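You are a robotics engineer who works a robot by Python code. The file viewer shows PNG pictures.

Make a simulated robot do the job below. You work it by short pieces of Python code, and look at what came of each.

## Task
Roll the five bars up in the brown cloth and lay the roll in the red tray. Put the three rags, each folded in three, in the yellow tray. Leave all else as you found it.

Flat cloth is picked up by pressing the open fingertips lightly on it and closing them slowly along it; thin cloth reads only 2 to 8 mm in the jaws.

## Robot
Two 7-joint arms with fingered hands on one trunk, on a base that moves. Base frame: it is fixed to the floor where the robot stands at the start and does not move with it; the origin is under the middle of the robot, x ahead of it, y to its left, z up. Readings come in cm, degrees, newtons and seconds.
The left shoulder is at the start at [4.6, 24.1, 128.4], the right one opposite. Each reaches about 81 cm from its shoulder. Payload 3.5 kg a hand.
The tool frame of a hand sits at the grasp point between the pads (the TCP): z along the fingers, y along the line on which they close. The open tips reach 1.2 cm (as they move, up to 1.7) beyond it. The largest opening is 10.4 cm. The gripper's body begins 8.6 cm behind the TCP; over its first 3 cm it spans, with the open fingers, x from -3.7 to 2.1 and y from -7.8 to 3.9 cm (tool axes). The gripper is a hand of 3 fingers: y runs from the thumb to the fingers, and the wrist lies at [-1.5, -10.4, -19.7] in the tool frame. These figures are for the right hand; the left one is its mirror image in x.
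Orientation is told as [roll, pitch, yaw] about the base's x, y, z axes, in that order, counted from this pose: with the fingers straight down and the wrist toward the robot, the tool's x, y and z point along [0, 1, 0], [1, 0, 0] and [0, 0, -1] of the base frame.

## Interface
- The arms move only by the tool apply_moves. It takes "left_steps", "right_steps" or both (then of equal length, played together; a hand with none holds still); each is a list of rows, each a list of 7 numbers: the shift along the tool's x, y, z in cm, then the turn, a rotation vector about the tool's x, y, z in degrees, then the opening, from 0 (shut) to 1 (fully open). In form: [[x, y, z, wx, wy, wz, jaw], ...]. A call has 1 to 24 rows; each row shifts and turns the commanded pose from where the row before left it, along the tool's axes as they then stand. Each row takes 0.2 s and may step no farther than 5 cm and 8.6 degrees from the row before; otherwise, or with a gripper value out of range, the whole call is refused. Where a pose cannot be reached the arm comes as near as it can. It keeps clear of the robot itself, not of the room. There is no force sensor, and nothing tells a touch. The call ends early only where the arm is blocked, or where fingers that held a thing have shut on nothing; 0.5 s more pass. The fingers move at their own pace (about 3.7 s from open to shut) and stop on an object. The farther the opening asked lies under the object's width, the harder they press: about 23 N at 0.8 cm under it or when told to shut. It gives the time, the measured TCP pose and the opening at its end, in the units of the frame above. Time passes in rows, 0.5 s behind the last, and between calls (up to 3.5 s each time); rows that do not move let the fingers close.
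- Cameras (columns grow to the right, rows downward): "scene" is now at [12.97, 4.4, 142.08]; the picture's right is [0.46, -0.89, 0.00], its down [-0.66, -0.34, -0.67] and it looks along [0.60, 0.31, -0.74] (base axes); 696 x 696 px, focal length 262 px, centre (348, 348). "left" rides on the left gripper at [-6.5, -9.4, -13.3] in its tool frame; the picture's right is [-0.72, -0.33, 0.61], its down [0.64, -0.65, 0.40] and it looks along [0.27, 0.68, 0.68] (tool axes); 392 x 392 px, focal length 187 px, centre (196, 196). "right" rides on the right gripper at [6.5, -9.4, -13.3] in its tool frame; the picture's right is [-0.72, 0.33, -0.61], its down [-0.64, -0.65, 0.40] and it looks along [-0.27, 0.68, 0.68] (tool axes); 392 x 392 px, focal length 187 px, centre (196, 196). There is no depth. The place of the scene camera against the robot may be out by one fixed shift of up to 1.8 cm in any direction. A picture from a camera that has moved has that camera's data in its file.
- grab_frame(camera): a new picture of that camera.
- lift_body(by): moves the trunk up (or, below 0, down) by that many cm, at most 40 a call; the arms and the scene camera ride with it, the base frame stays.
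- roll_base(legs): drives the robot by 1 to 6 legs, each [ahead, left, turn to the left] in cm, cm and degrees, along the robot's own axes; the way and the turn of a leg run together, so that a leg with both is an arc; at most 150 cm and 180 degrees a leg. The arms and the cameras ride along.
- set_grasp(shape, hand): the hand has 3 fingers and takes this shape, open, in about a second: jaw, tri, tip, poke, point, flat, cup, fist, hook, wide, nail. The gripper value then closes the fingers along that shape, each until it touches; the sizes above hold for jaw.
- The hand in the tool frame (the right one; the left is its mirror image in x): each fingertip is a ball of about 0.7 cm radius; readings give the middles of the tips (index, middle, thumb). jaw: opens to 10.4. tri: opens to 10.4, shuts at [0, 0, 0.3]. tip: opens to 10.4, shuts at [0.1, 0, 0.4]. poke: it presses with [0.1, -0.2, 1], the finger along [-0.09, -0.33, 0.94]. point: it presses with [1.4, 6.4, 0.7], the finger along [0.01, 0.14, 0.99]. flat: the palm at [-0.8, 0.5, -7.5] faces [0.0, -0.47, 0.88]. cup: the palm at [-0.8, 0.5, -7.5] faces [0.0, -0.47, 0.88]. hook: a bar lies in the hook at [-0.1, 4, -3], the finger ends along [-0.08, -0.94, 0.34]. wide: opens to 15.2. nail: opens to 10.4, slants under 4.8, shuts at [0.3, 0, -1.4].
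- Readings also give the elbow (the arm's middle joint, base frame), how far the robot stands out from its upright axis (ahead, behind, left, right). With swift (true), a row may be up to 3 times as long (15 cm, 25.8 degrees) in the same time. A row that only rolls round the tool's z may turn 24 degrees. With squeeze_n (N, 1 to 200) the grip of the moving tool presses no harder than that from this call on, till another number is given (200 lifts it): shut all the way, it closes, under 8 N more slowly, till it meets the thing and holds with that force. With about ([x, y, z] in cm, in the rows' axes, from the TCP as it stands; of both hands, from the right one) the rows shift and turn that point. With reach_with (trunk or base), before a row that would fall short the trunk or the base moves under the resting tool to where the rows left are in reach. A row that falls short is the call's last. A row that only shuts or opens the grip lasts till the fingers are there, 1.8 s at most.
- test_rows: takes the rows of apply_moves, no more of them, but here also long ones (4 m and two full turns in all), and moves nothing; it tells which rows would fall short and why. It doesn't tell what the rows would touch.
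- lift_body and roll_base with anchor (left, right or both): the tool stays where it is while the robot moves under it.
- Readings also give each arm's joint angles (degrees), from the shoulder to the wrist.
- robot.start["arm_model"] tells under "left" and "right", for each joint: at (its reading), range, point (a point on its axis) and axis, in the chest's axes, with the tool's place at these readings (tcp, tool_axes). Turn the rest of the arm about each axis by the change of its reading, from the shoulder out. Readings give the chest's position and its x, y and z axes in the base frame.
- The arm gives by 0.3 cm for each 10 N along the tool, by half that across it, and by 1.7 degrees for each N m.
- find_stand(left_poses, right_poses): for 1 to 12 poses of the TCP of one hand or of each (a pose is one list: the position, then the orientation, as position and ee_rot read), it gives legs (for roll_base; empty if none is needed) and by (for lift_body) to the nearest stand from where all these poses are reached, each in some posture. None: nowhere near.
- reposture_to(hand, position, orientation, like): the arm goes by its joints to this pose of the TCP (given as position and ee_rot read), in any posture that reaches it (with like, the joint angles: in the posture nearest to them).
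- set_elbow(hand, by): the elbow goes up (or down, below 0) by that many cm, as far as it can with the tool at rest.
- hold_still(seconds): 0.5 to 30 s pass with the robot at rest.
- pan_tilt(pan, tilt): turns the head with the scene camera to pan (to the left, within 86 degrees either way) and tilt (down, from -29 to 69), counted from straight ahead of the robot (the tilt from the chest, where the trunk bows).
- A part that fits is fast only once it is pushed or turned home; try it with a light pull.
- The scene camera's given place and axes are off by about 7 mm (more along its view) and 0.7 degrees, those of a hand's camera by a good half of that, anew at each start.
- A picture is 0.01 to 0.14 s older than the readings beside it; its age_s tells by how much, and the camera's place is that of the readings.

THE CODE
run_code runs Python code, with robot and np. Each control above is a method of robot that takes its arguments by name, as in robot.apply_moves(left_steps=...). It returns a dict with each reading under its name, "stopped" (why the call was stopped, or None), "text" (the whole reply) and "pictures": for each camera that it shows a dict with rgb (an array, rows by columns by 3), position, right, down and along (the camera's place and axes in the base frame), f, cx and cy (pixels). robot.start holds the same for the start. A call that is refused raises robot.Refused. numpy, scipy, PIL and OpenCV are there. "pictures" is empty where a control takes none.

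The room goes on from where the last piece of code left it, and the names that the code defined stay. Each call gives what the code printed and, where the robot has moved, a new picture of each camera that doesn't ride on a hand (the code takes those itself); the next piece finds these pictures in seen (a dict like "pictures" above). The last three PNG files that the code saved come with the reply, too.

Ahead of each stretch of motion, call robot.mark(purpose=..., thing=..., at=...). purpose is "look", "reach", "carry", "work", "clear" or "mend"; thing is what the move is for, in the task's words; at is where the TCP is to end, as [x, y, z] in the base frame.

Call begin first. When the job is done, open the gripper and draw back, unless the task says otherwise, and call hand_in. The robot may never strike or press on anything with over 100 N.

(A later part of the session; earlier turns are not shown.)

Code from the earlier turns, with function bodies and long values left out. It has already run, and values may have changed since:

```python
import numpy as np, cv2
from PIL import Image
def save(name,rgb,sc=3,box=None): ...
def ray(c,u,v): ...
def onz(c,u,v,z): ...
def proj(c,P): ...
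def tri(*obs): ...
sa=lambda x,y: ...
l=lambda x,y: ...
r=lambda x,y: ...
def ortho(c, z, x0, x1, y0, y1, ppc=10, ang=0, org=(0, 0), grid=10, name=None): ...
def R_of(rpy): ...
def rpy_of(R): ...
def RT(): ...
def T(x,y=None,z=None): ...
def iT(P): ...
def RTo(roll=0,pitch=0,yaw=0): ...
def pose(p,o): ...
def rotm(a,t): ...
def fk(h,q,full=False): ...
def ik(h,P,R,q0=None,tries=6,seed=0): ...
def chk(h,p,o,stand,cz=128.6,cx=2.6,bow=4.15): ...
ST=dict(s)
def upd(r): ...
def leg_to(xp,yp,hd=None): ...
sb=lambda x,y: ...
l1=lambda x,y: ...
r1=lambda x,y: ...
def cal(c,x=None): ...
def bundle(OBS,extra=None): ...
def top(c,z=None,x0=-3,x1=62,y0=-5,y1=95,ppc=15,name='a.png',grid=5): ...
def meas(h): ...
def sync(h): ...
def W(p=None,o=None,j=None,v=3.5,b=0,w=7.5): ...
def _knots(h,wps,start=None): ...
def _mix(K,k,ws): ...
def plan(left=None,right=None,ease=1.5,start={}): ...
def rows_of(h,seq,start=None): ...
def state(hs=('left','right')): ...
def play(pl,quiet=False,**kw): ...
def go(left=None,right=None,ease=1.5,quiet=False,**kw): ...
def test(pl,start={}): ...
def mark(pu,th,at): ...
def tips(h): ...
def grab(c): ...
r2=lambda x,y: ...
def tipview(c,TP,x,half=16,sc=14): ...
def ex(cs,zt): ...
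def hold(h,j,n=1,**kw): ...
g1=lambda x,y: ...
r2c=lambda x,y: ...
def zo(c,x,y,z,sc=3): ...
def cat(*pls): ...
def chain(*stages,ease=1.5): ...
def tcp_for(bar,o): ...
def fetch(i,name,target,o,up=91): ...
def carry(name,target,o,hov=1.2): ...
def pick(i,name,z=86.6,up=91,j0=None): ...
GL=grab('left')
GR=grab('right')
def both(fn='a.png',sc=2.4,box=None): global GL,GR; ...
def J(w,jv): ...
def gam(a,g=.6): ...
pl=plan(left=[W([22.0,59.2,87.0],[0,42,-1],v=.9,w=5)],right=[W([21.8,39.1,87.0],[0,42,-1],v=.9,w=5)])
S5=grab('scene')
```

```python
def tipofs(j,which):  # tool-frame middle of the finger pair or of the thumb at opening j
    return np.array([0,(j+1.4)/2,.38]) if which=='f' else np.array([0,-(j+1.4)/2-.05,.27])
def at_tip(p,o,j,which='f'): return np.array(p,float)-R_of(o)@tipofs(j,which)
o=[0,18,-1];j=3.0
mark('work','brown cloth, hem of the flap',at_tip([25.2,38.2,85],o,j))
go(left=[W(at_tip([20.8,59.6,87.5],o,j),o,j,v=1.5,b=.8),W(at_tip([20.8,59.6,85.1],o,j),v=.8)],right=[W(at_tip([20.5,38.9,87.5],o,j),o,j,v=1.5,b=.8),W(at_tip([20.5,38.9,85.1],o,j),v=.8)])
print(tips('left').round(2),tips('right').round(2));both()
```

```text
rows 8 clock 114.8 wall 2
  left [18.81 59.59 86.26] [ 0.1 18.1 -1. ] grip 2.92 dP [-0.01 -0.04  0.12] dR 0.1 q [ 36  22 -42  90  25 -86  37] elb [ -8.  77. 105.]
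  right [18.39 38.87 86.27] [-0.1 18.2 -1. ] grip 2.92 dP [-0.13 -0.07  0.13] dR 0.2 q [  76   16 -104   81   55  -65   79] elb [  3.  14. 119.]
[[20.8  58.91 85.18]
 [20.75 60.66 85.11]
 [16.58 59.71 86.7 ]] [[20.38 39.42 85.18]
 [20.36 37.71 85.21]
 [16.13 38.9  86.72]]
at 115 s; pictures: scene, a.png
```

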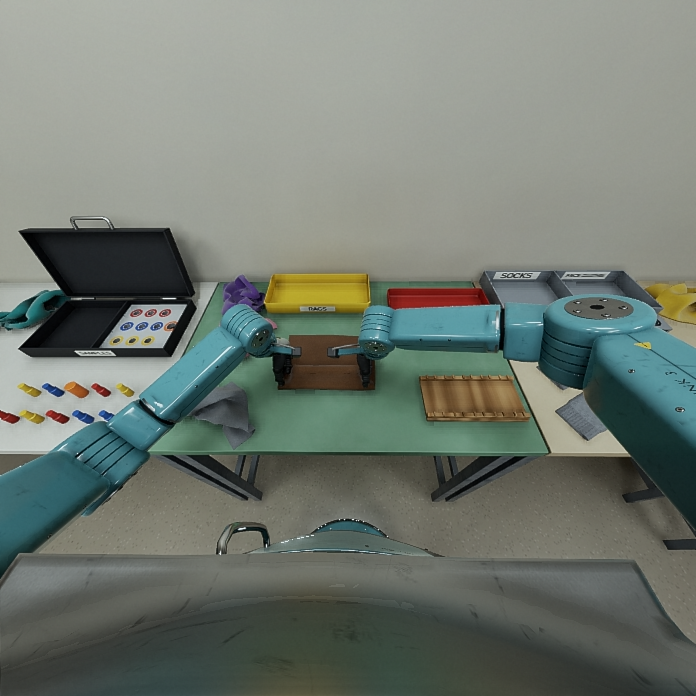

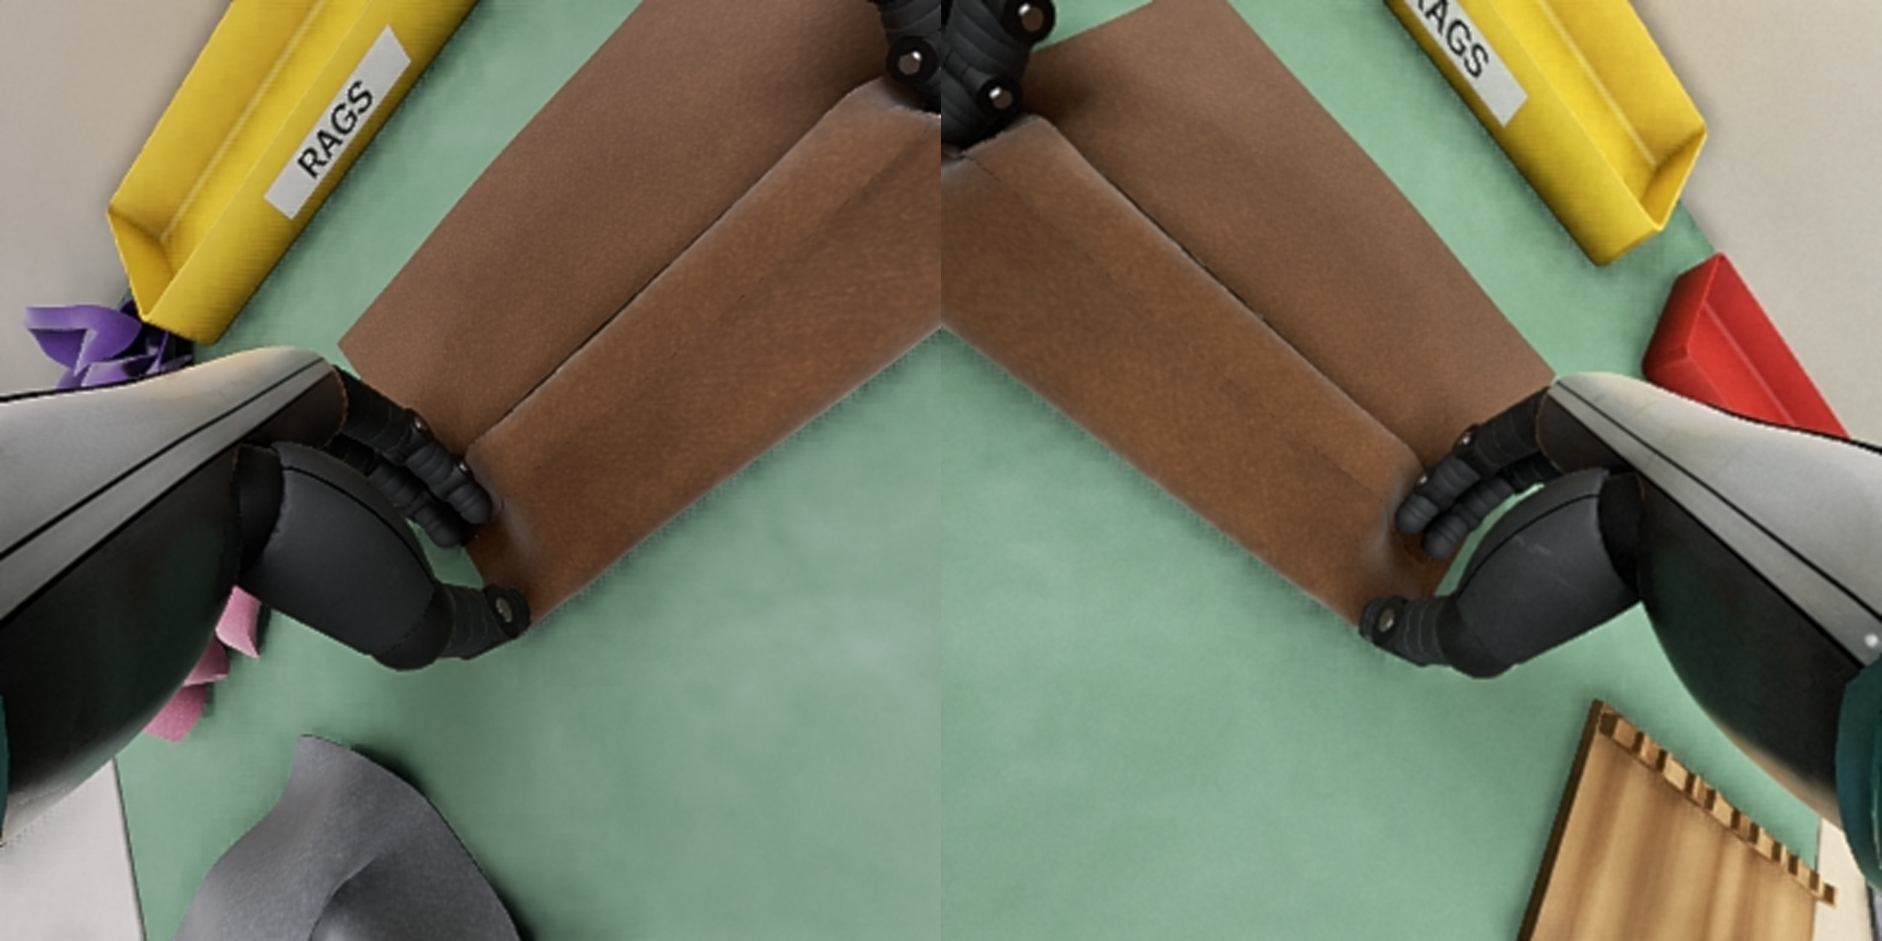

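```python
go(left=[W(at_tip([23.6,59.8,85.12],o,j),v=.6)],right=[W(at_tip([23.3,38.7,85.12],o,j),v=.6)])
print(tips('left').round(2),tips('right').round(2));both()
```

```text
rows 7 clock 116.6 wall 5
  left [21.6  59.74 86.29] [ 0.  18.2 -1. ] grip 2.89 dP [-0.02 -0.1   0.13] dR 0.2 q [ 40  19 -42  82  26 -83  34] elb [ -6.  76. 106.]
  right [21.24 38.66 86.29] [ 0.  18.2 -1. ] grip 2.92 dP [-0.09 -0.07  0.13] dR 0.2 q [  76   14 -102   73   58  -62   72] elb [  3.  15. 119.]
[[23.59 59.05 85.21]
 [23.54 60.81 85.13]
 [19.37 59.86 86.73]] [[23.23 39.22 85.2 ]
 [23.21 37.51 85.23]
 [18.98 38.69 86.74]]
at 117 s; pictures: scene, a.png
```

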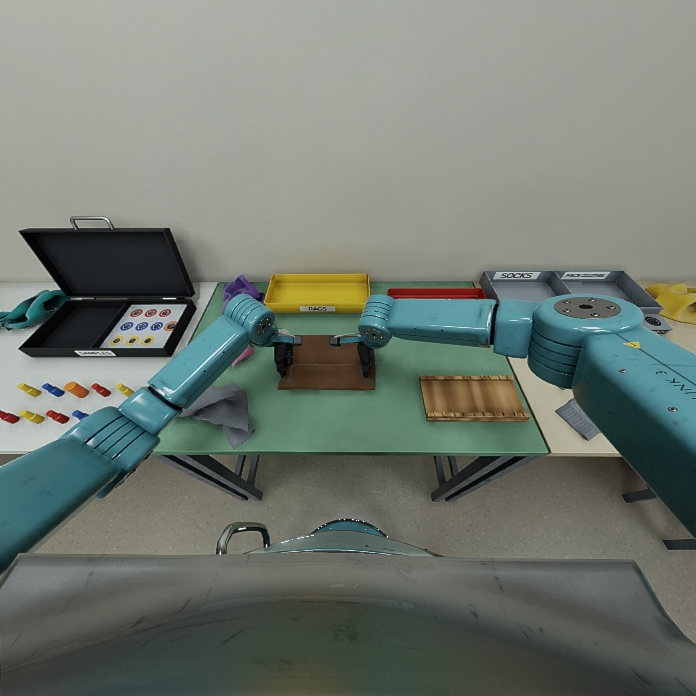

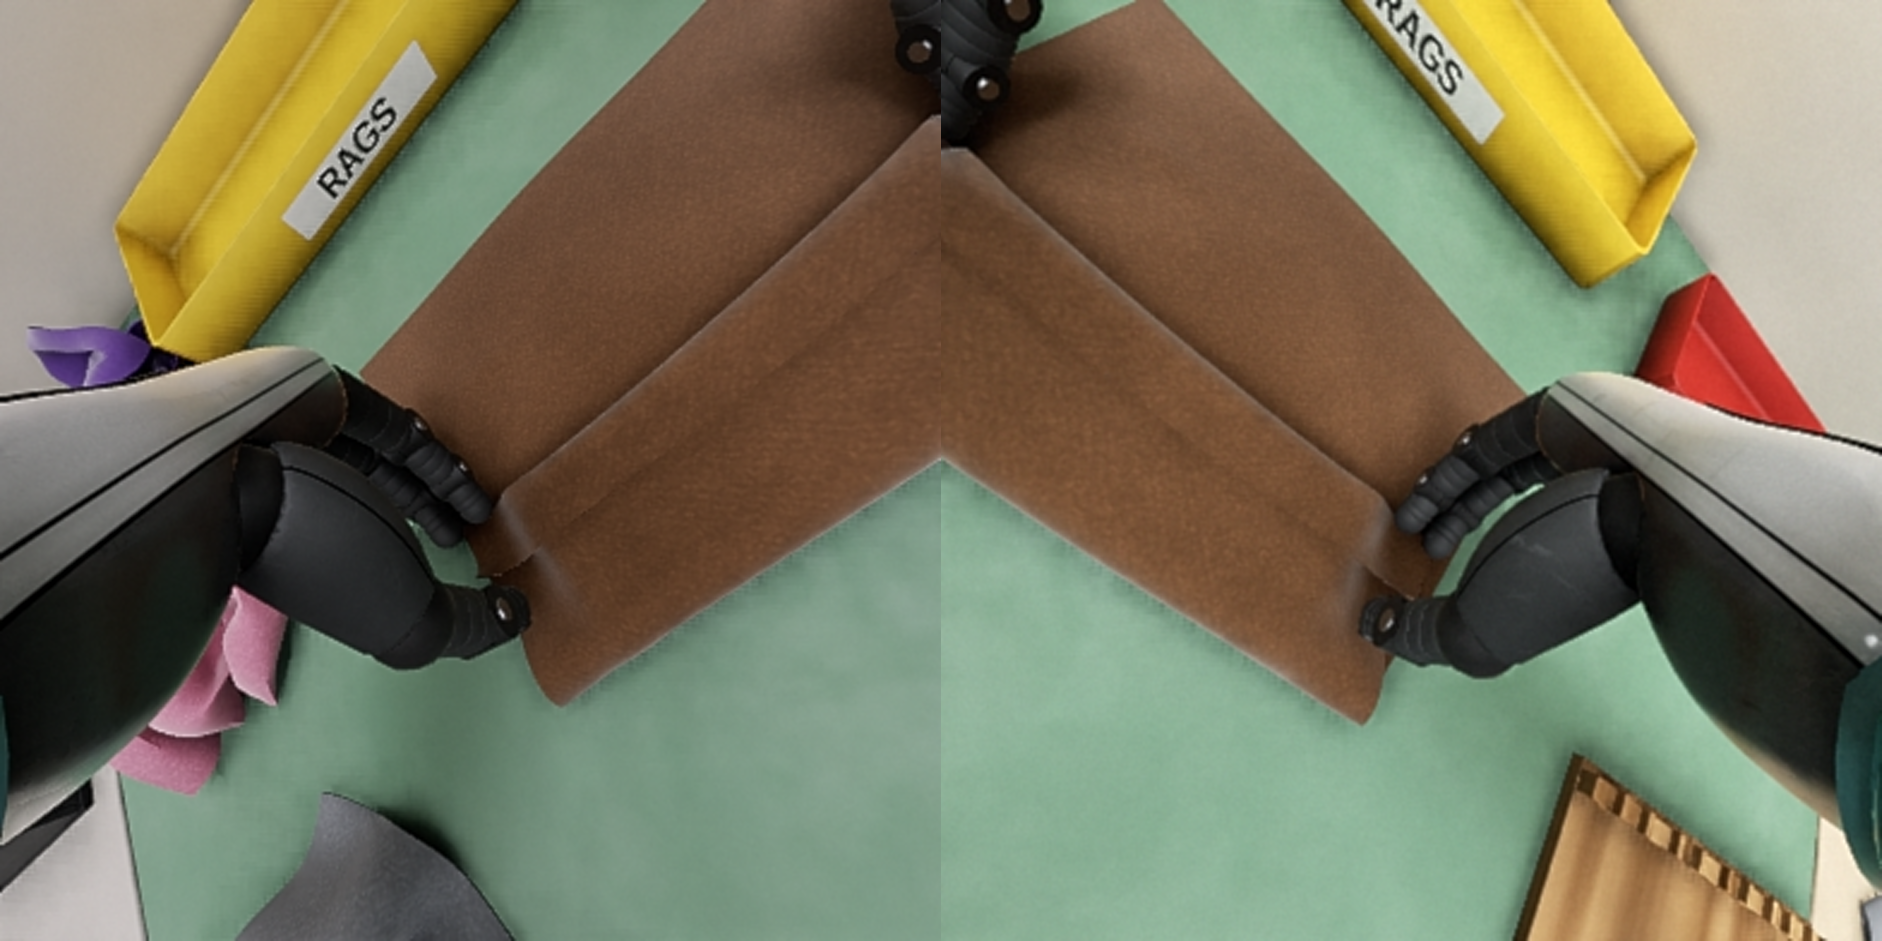

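```python
mark('clear','brown cloth',[21.5,38.7,91])
go(left=[W([21.5,59,91.5],[-10,10,0],2.0,v=1.8)],right=[W([21,39.5,91.5],[10,10,0],5.5,v=1.8)],quiet=True)
def drive(xp,yp,**kw):
    r=upd(robot.roll_base(legs=[leg_to(xp,yp)],**kw));x,y,h=ST['robot x, y, heading'];print('base',iT([x,y,0]).round(1),h,r['stopped'],ST['stands out'])
    sync('left');sync('right');state()
mark('reach','the bars in the brown cloth',[19.3,47,86])
drive(-21.5,48)
both();S5=grab('scene');save('b.png',S5['rgb'],5,(220,310,460,480))
```

```text
base [-22.1  48.4   0. ] 17.7 None [58.0, 24.0, 42.0, 40.0]
  left [28.86 63.61 91.52] [-10.1  10.2   0.2] grip 1.95 dP [0. 0. 0.] dR 0.0 q [ 35  24 -35  97  28 -82  40] elb [ -1.  83. 106.]
  right [28.42 44.14 91.62] [9.8 9.9 0.1] grip 5.42 dP [0. 0. 0.] dR 0.0 q [  79   23 -100   92   48  -60   86] elb [ 10.  15. 120.]
at 120 s; pictures: scene, a.png, b.png
```

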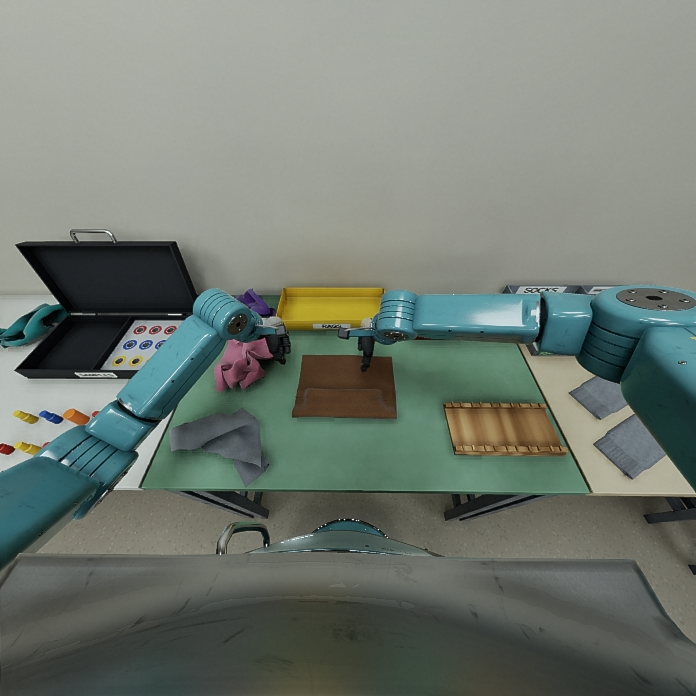

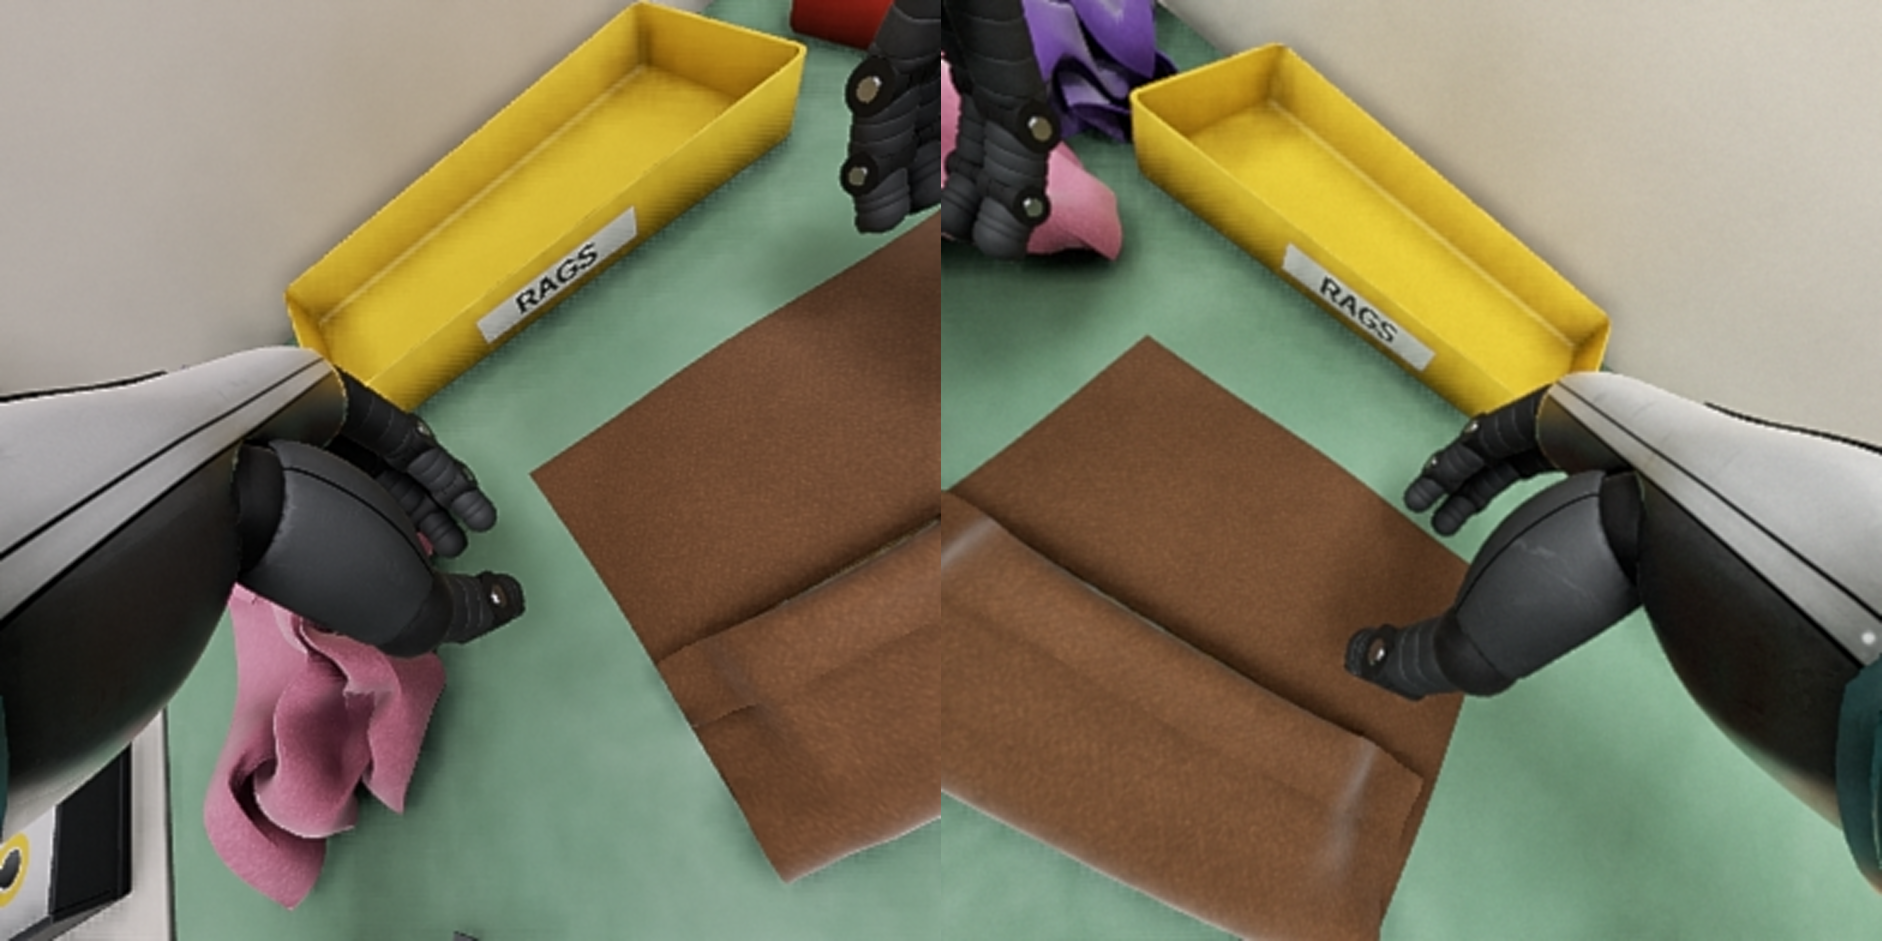

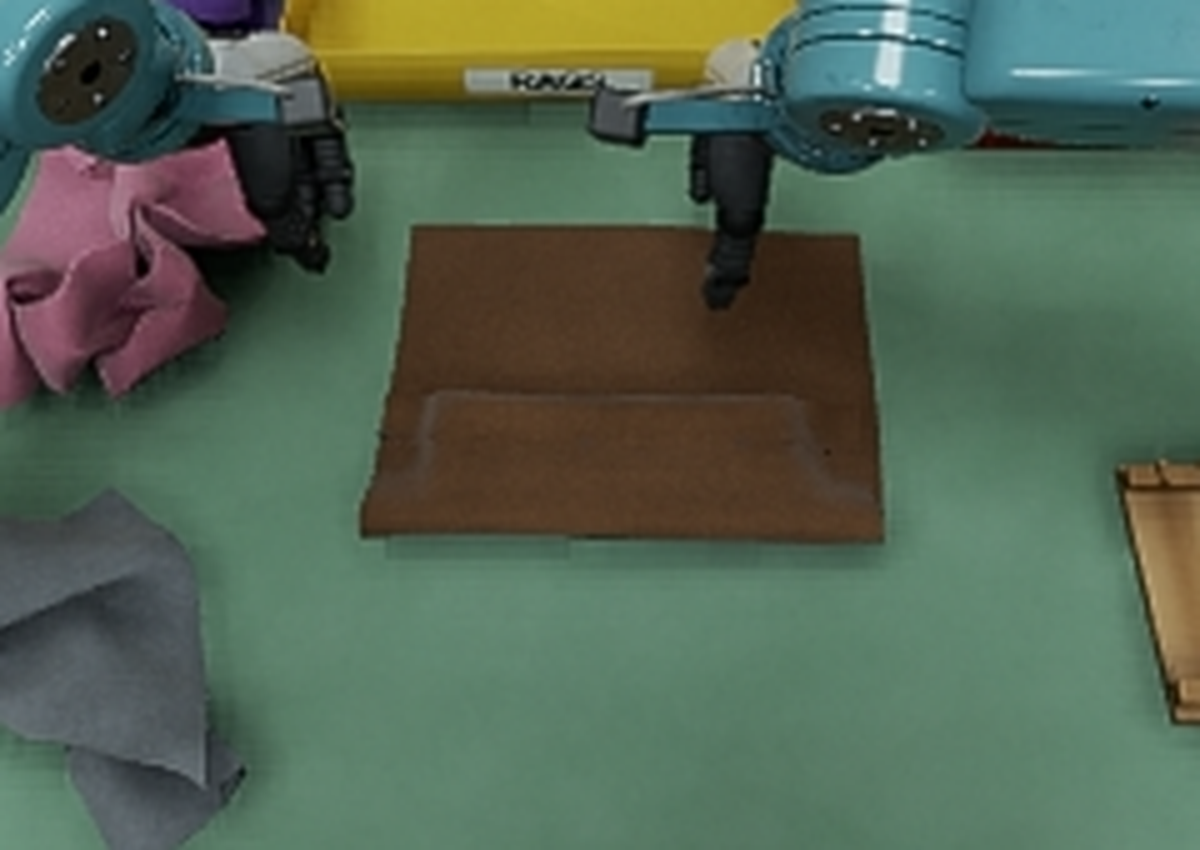

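```python
print(zo(GR,1607-941,318,88.0,2.4),zo(GL,805,45,88.0,2.4), zo(GR,1148-941,335,84.05,2.4),zo(GL,530,473,84.05,2.4))
LEAN=14;YL,YR=54.7,43.7
def oL(p): return [-LEAN,p,-0.5]
def oR(p): return [LEAN,p,-0.5]
mark('reach','the bars in the brown cloth',[19.5,YR,85.7])
pl=plan(left=[W([19.6,YL+1,90],oL(0),8.2,v=2,b=1.5),W([19.6,YL,87.3],oL(-2),8.2,v=1)],right=[W([19.5,YR-1,90],oR(0),8.2,v=2,b=1.5),W([19.5,YR,87.3],oR(-2),8.2,v=1)])
test(pl);play(pl)
both();S5=grab('scene')
Image.fromarray(np.hstack([top(GL,85.2,10,36,48,64,36,None,1),top(GR,85.2,10,36,34,50,36,None,1)])).save('c.png')
print(tips('left').round(2),tips('right').round(2))
```

```text
[58.48 37.05 88.  ] [44.56 36.16 88.  ] [34.54 60.74 84.05] [34.58 60.74 84.05]
15 rows: every row is in reach
left fingertips at the last pose, as now bent (base frame): [[60.1, 58.7, 87.2], [59.7, 60.3, 86.7], [56.6, 58.3, 87.0]]
right fingertips at the last pose, as now bent (base frame): [[64.5, 50.0, 87.2], [65.0, 48.5, 86.8], [58.1, 47.5, 86.9]]
rows 15 clock 123.1 wall 1
  left [19.58 54.62 87.36] [-13.9  -2.   -0.5] grip 8.31 dP [-0.02 -0.08  0.06] dR 0.1 q [ 15  21 -44 114   2 -71  54] elb [-10.  81. 101.]
  right [19.42 43.71 87.32] [14.  -1.9 -0.3] grip 8.23 dP [-0.08  0.01  0.02] dR 0.2 q [  66   31 -106  113   12  -68  110] elb [  6.  11. 115.]
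[[24.28 53.87 87.34]
 [24.41 55.59 86.93]
 [14.67 54.63 86.95]] [[24.15 44.46 87.26]
 [24.2  42.73 86.86]
 [14.57 43.83 86.83]]
at 123 s; pictures: scene, a.png, c.png
```

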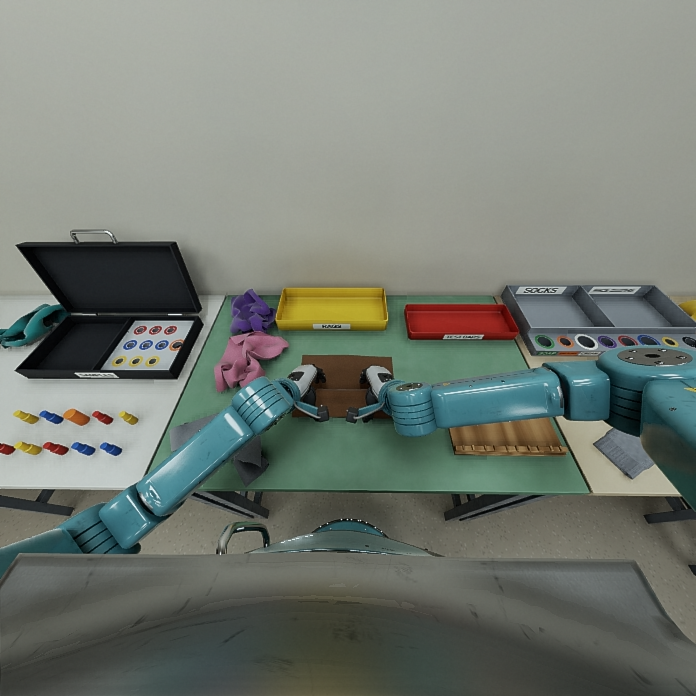

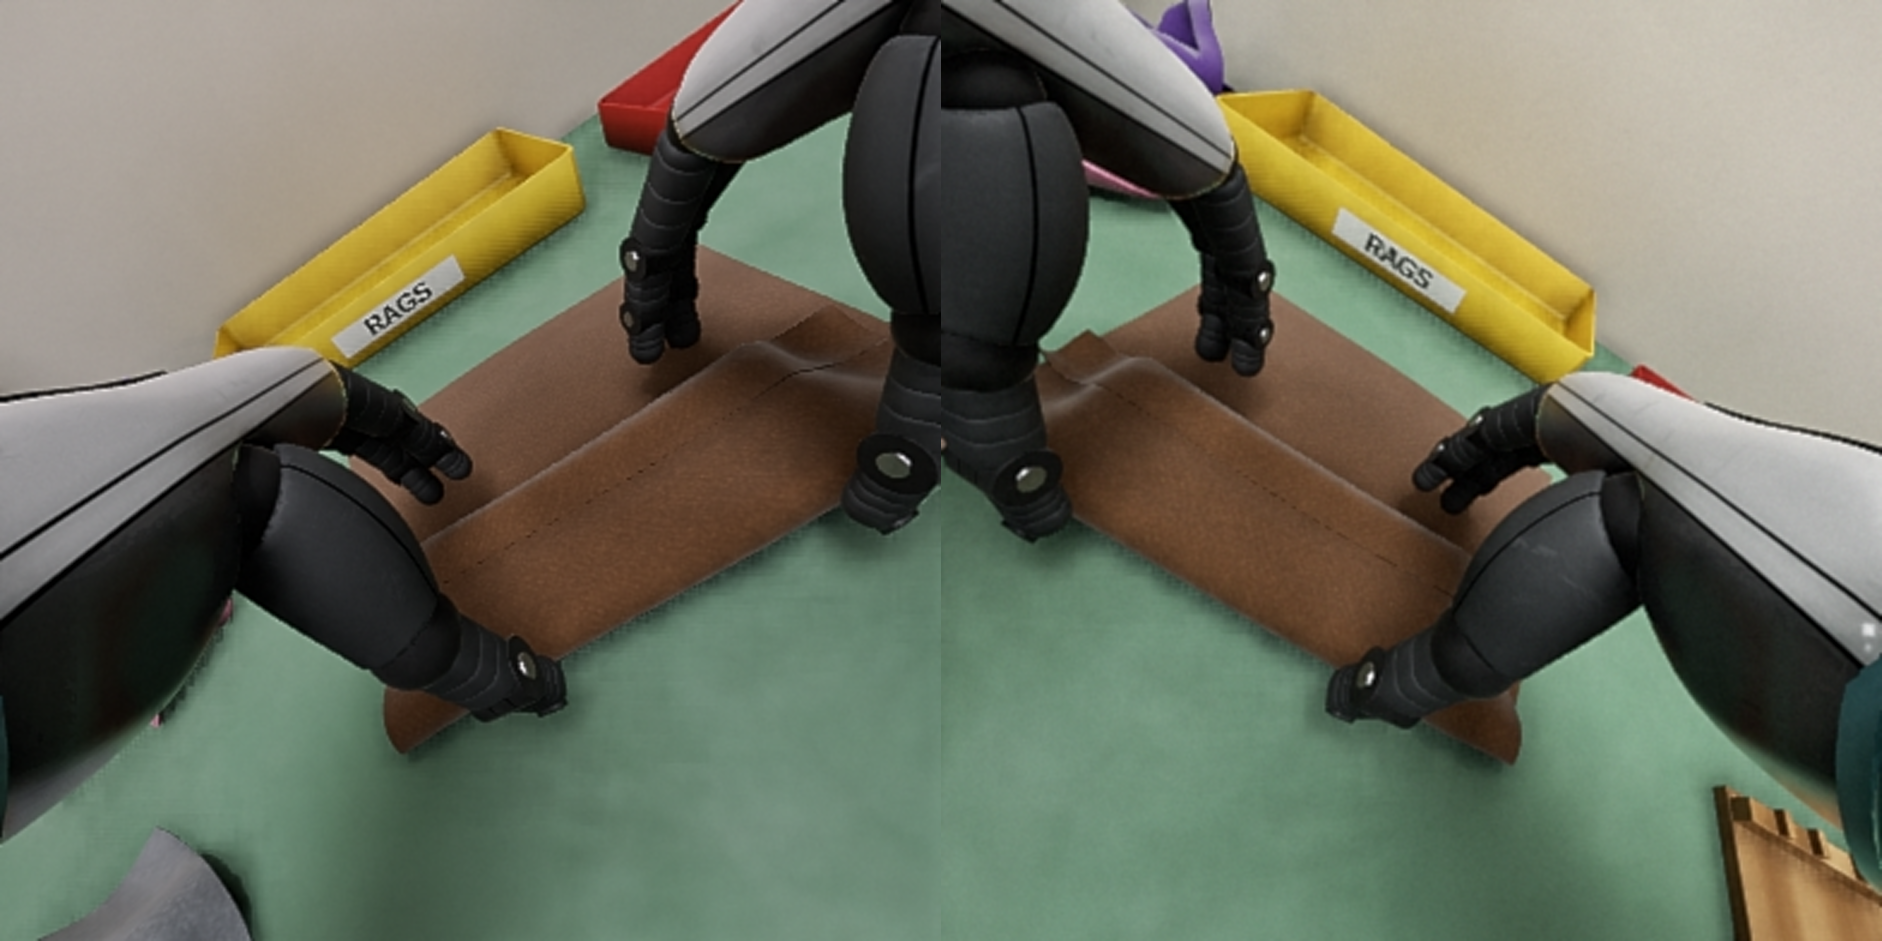

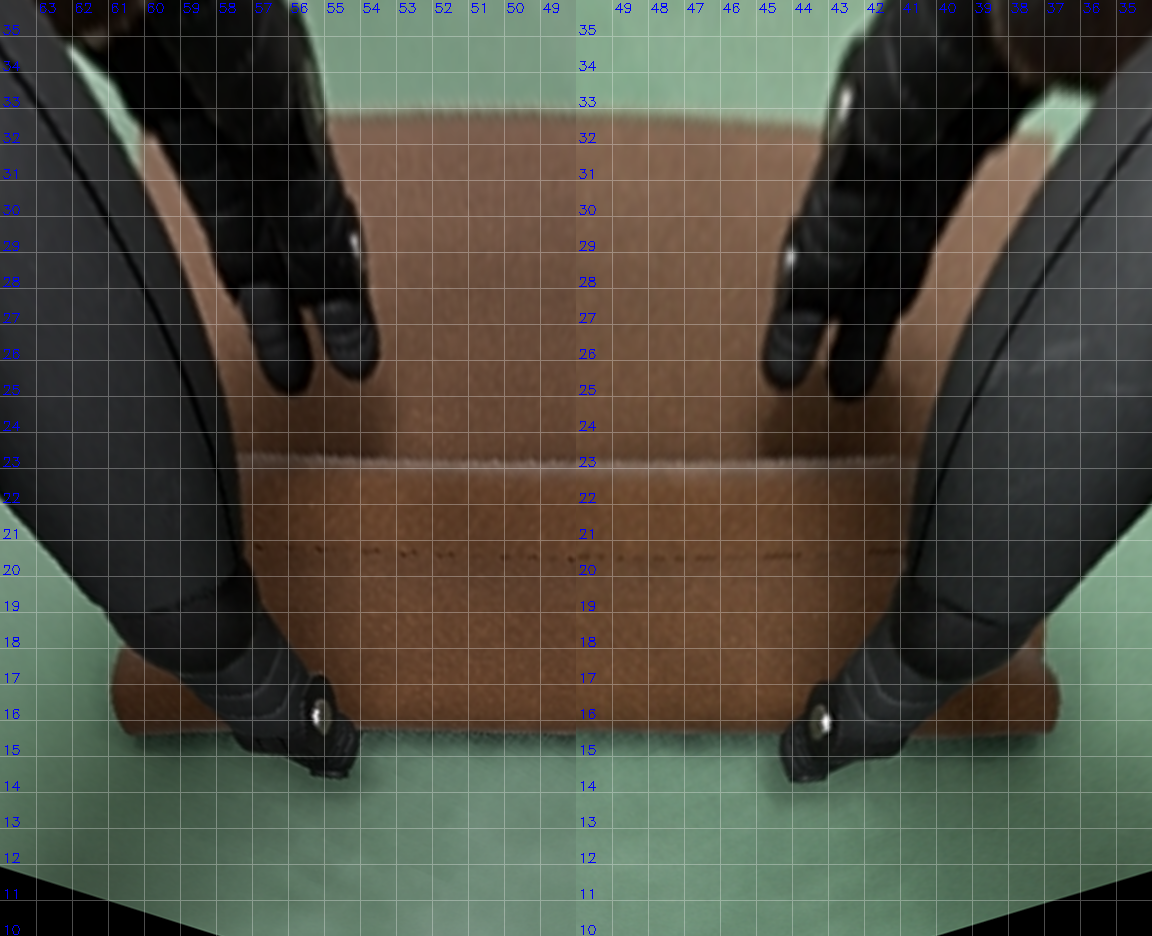

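```python
mark('work','the bars in the brown cloth',[17.9,YR,85.6])
go(left=[W([19.55,YL,85.55],v=.8),J(W([19.45,YL,85.55],j=6.9),.45),J(W([18.15,YL,85.58],oL(-3),4.3),.3)],
   right=[W([19.5,YR,85.55],v=.8),J(W([19.4,YR,85.55],j=6.9),.45),J(W([18.1,YR,85.58],oR(-3),4.3),.3)],ease=1)
both();S5=grab('scene');print(tips('left').round(2),tips('right').round(2))
Image.fromarray(np.hstack([top(GL,84.05,10,36,48,64,36,None,1),top(GR,84.05,10,36,34,50,36,None,1)])).save('c.png')
```

```text
rows 15 clock 127.2 wall 14
  left [18.29 54.72 85.98] [-14.2  -3.4  -0.5] grip 5.89 dP [0.14 0.02 0.4 ] dR 0.4 q [ 11  22 -44 114  -2 -67  56] elb [-12.  82. 100.]
  right [18.27 43.76 86.02] [14.4 -3.3 -0.4] grip 5.85 dP [0.17 0.06 0.44] dR 0.5 q [  62   31 -106  113    6  -68  112] elb [  5.  11. 113.]
[[21.84 53.99 85.96]
 [22.42 55.63 85.61]
 [14.8  54.61 85.43]] [[21.66 44.39 86.01]
 [22.25 42.79 85.56]
 [14.73 43.92 85.49]]
at 127 s; pictures: scene, a.png, c.png
```

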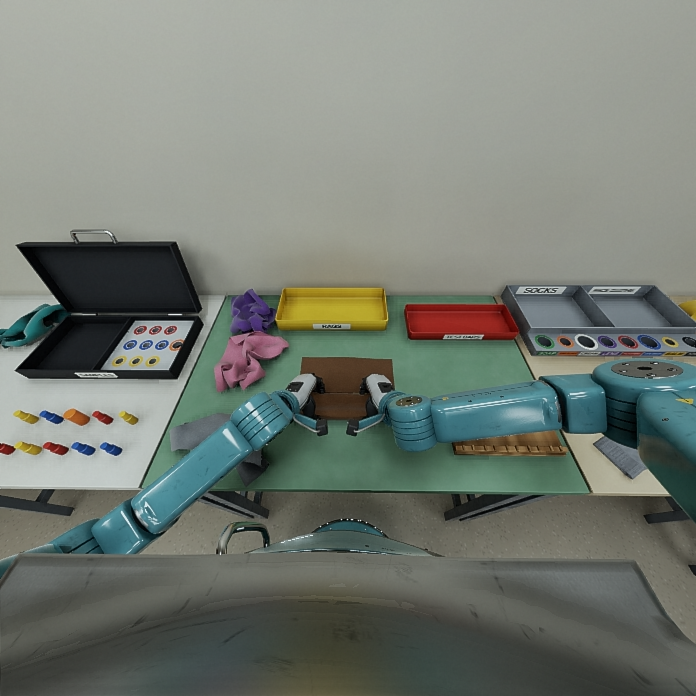

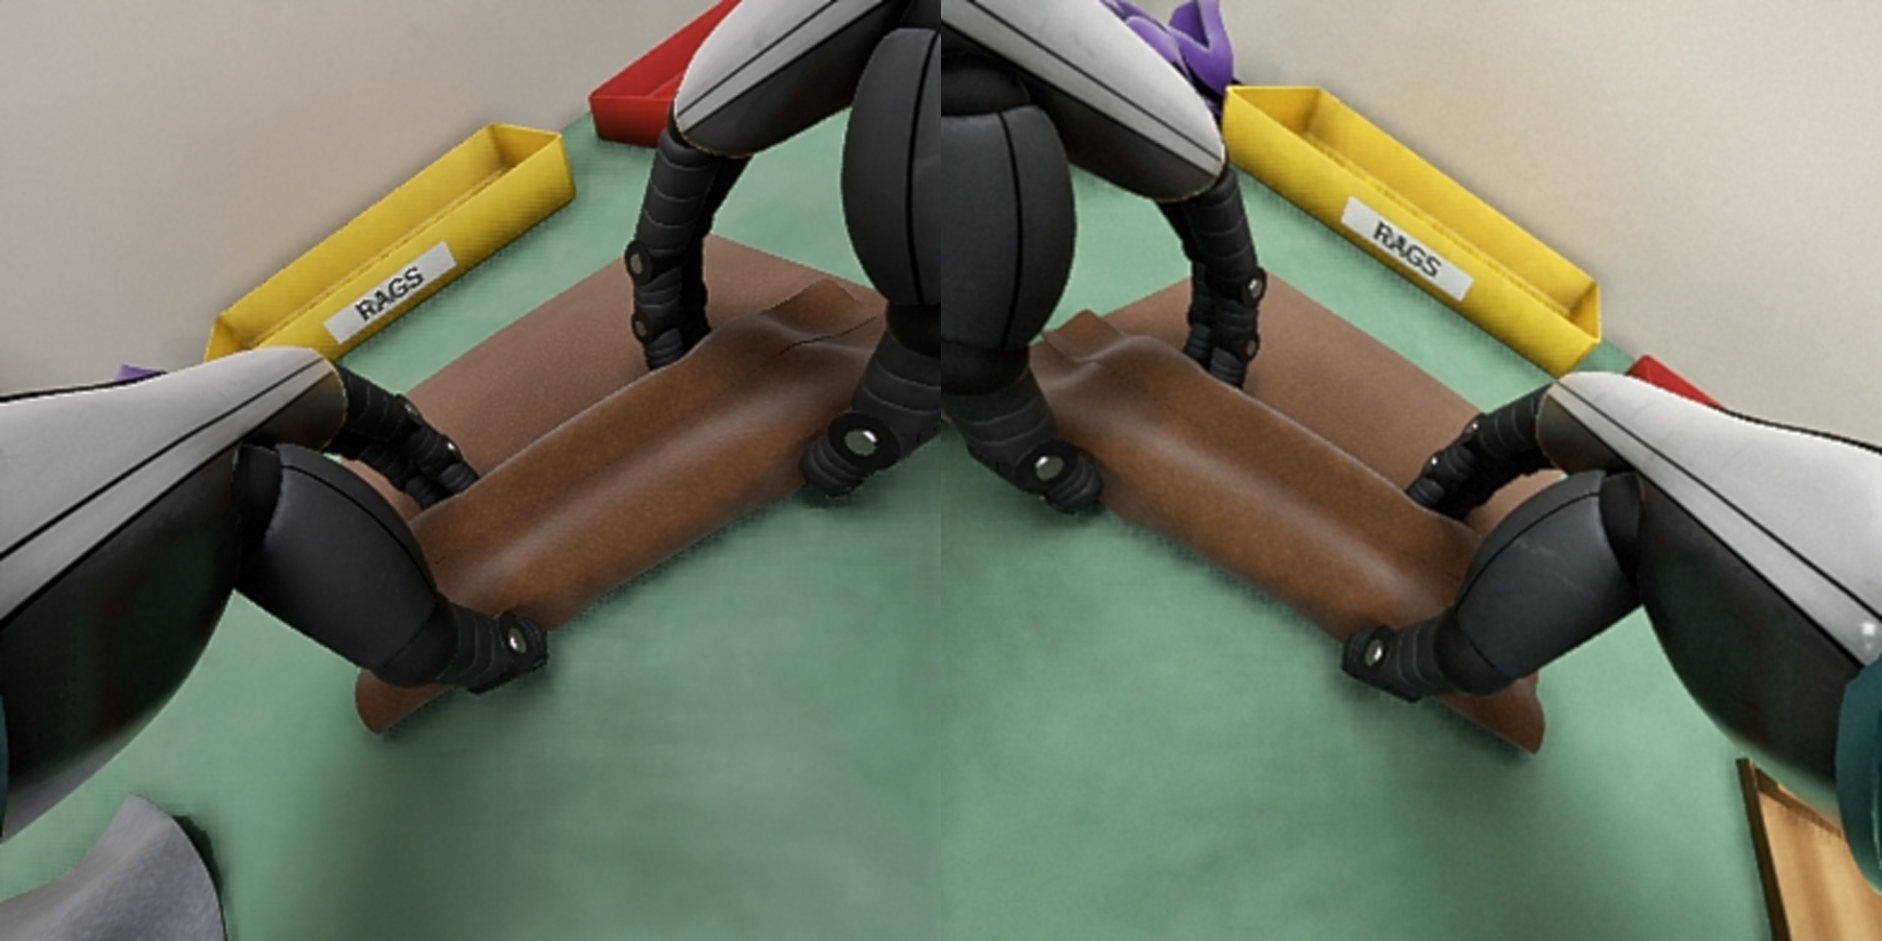

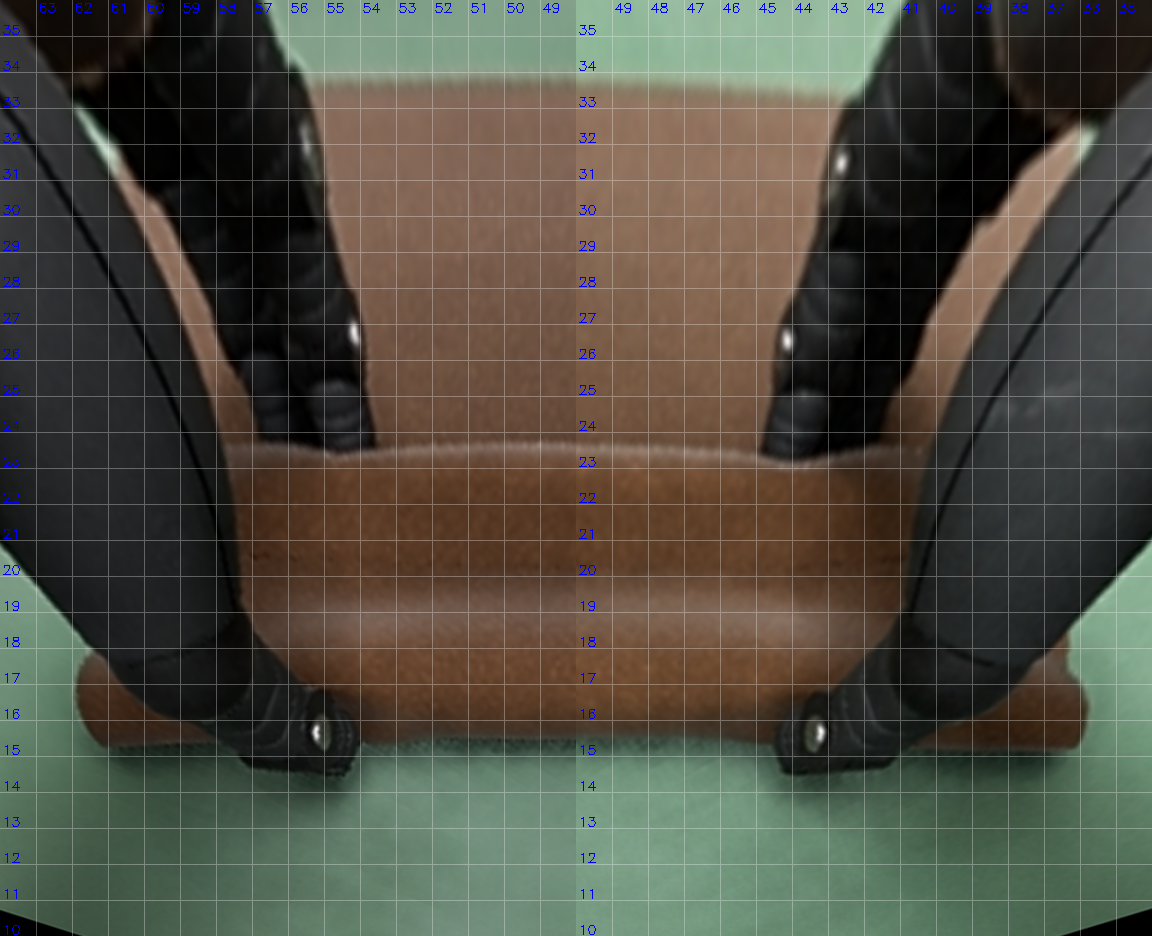

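```python
def clampW(x,z,p,j,jc,which='f',**kw):
    out={}
    for h,o_,y in(('left',oL,YL),('right',oR,YR)):
        P=at_tip([x,y,z],o_(p),j,which);P[1]=y
        out[h]=J(W(P,o_(p),jc,**{k:v for k,v in kw.items() if k!='jv'}),kw.get('jv',.56))
    return out
def two(*ws): return dict(left=[w['left'] for w in ws],right=[w['right'] for w in ws])
mark('work','the bars in the brown cloth',[19.9,YR,87])
go(**two(clampW(22.05,85.45,8,5.3,4.3,w=3,b=.3),clampW(21.9,85.35,22,4.0,3.6,w=3.5)),ease=1)
both();print(tips('left').round(2),tips('right').round(2))
```

```text
rows 9 clock 129.7 wall 12
  left [19.53 54.67 86.77] [-14.1  21.9  -0.6] grip 3.74 dP [-0.01 -0.03  0.07] dR 0.2 q [ 27  15 -39 100  25 -88  49] elb [ -4.  79. 102.]
  right [19.48 43.75 86.77] [14.2 22.1 -0.3] grip 3.35 dP [-0.05  0.05  0.07] dR 0.2 q [  73   28 -103   99   52  -58   92] elb [  9.  13. 118.]
[[21.79 54.   85.68]
 [21.61 55.58 85.25]
 [17.16 54.68 87.41]] [[21.75 44.46 85.57]
 [21.54 42.79 85.07]
 [16.96 43.81 87.44]]
at 130 s; pictures: scene, a.png
```

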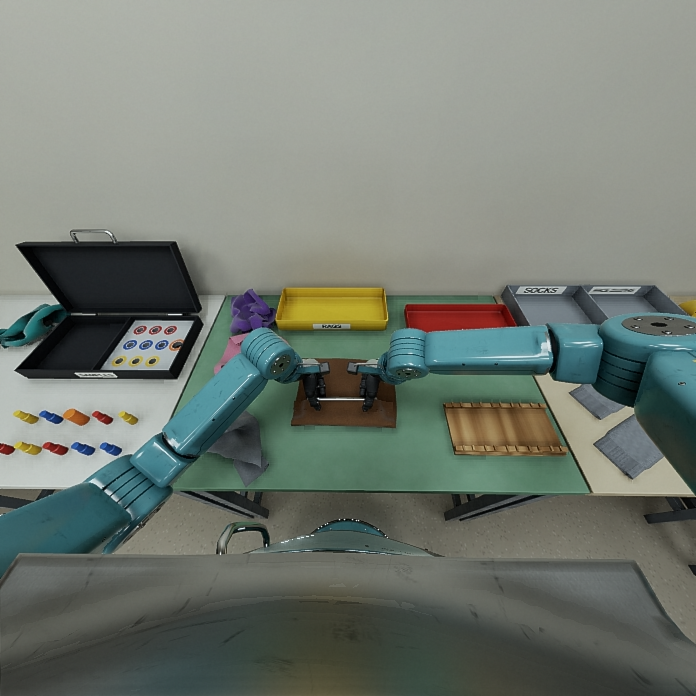

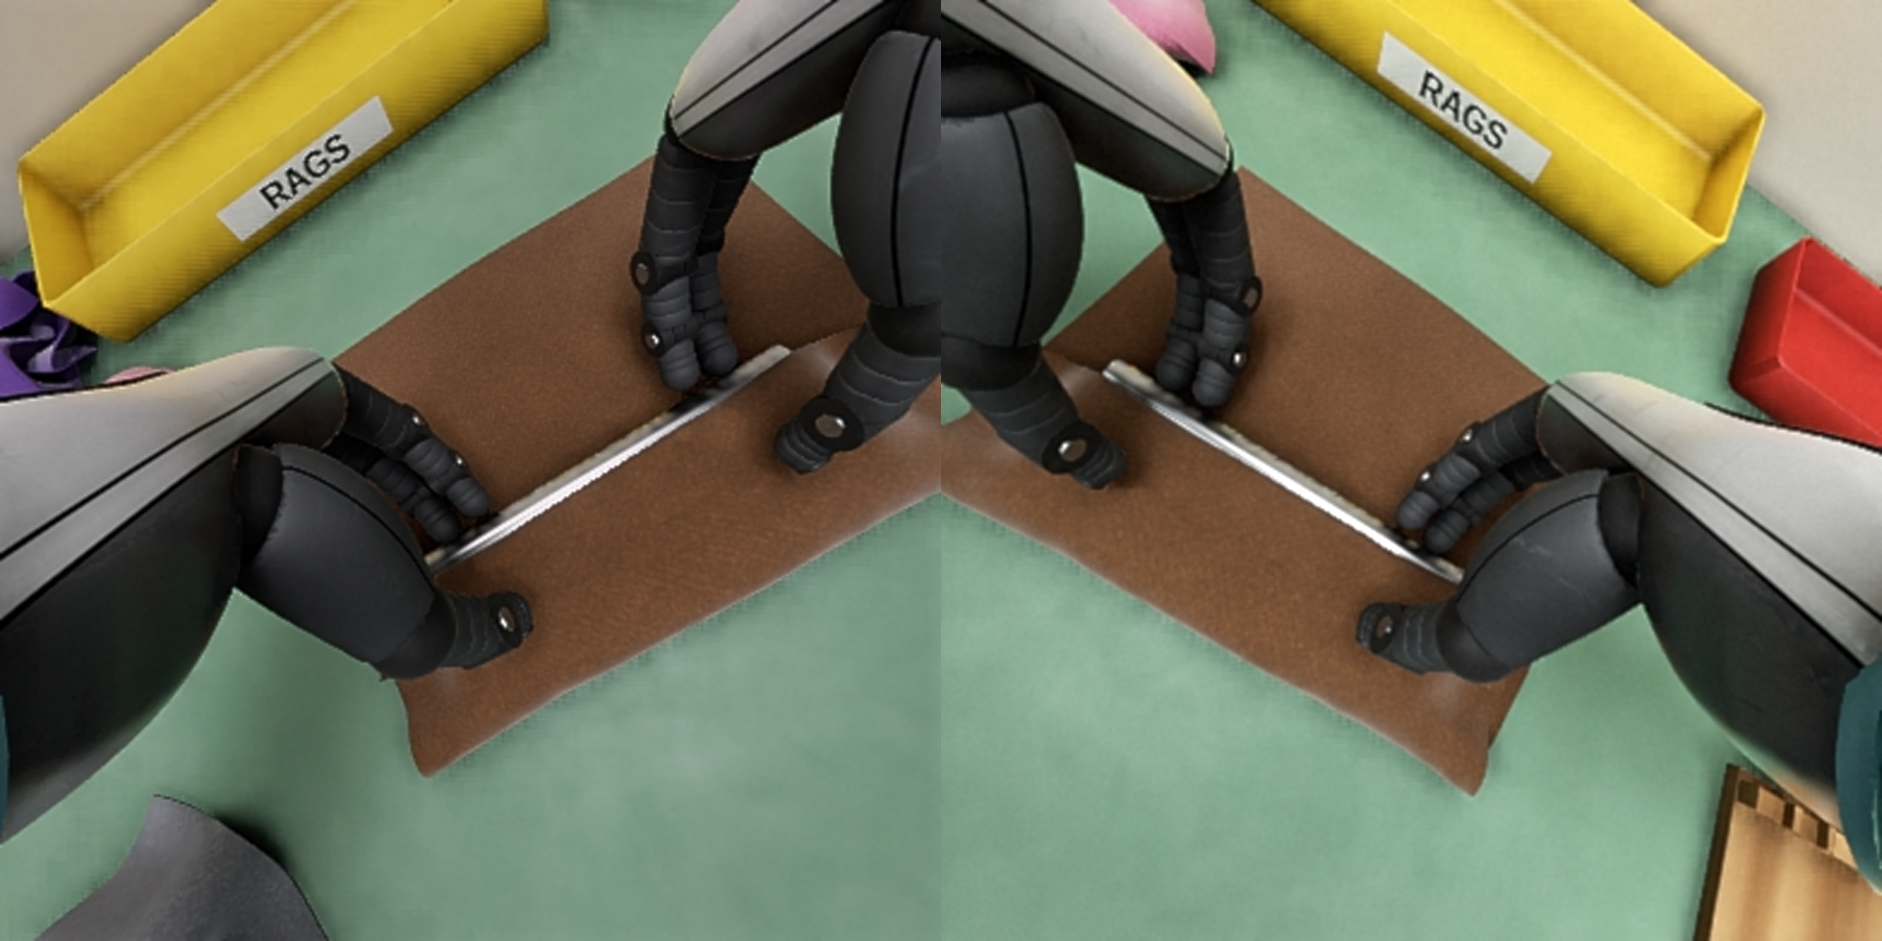

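```python
both();S5=grab('scene');save('b.png',S5['rgb'],8,(270,340,420,445))
Image.fromarray(np.hstack([top(GL,85.2,10,36,48,64,36,None,1),top(GR,85.2,10,36,34,50,36,None,1)])).save('c.png')
Image.fromarray(np.hstack([gam(cv2.resize(i,None,fx=7,fy=7,interpolation=cv2.INTER_CUBIC),.7) for i in(GL['rgb'][215:335,130:260],GR['rgb'][110:230,0:130])])).save('a.png')
```

```text
at 131 s; pictures: b.png, c.png, a.png
```

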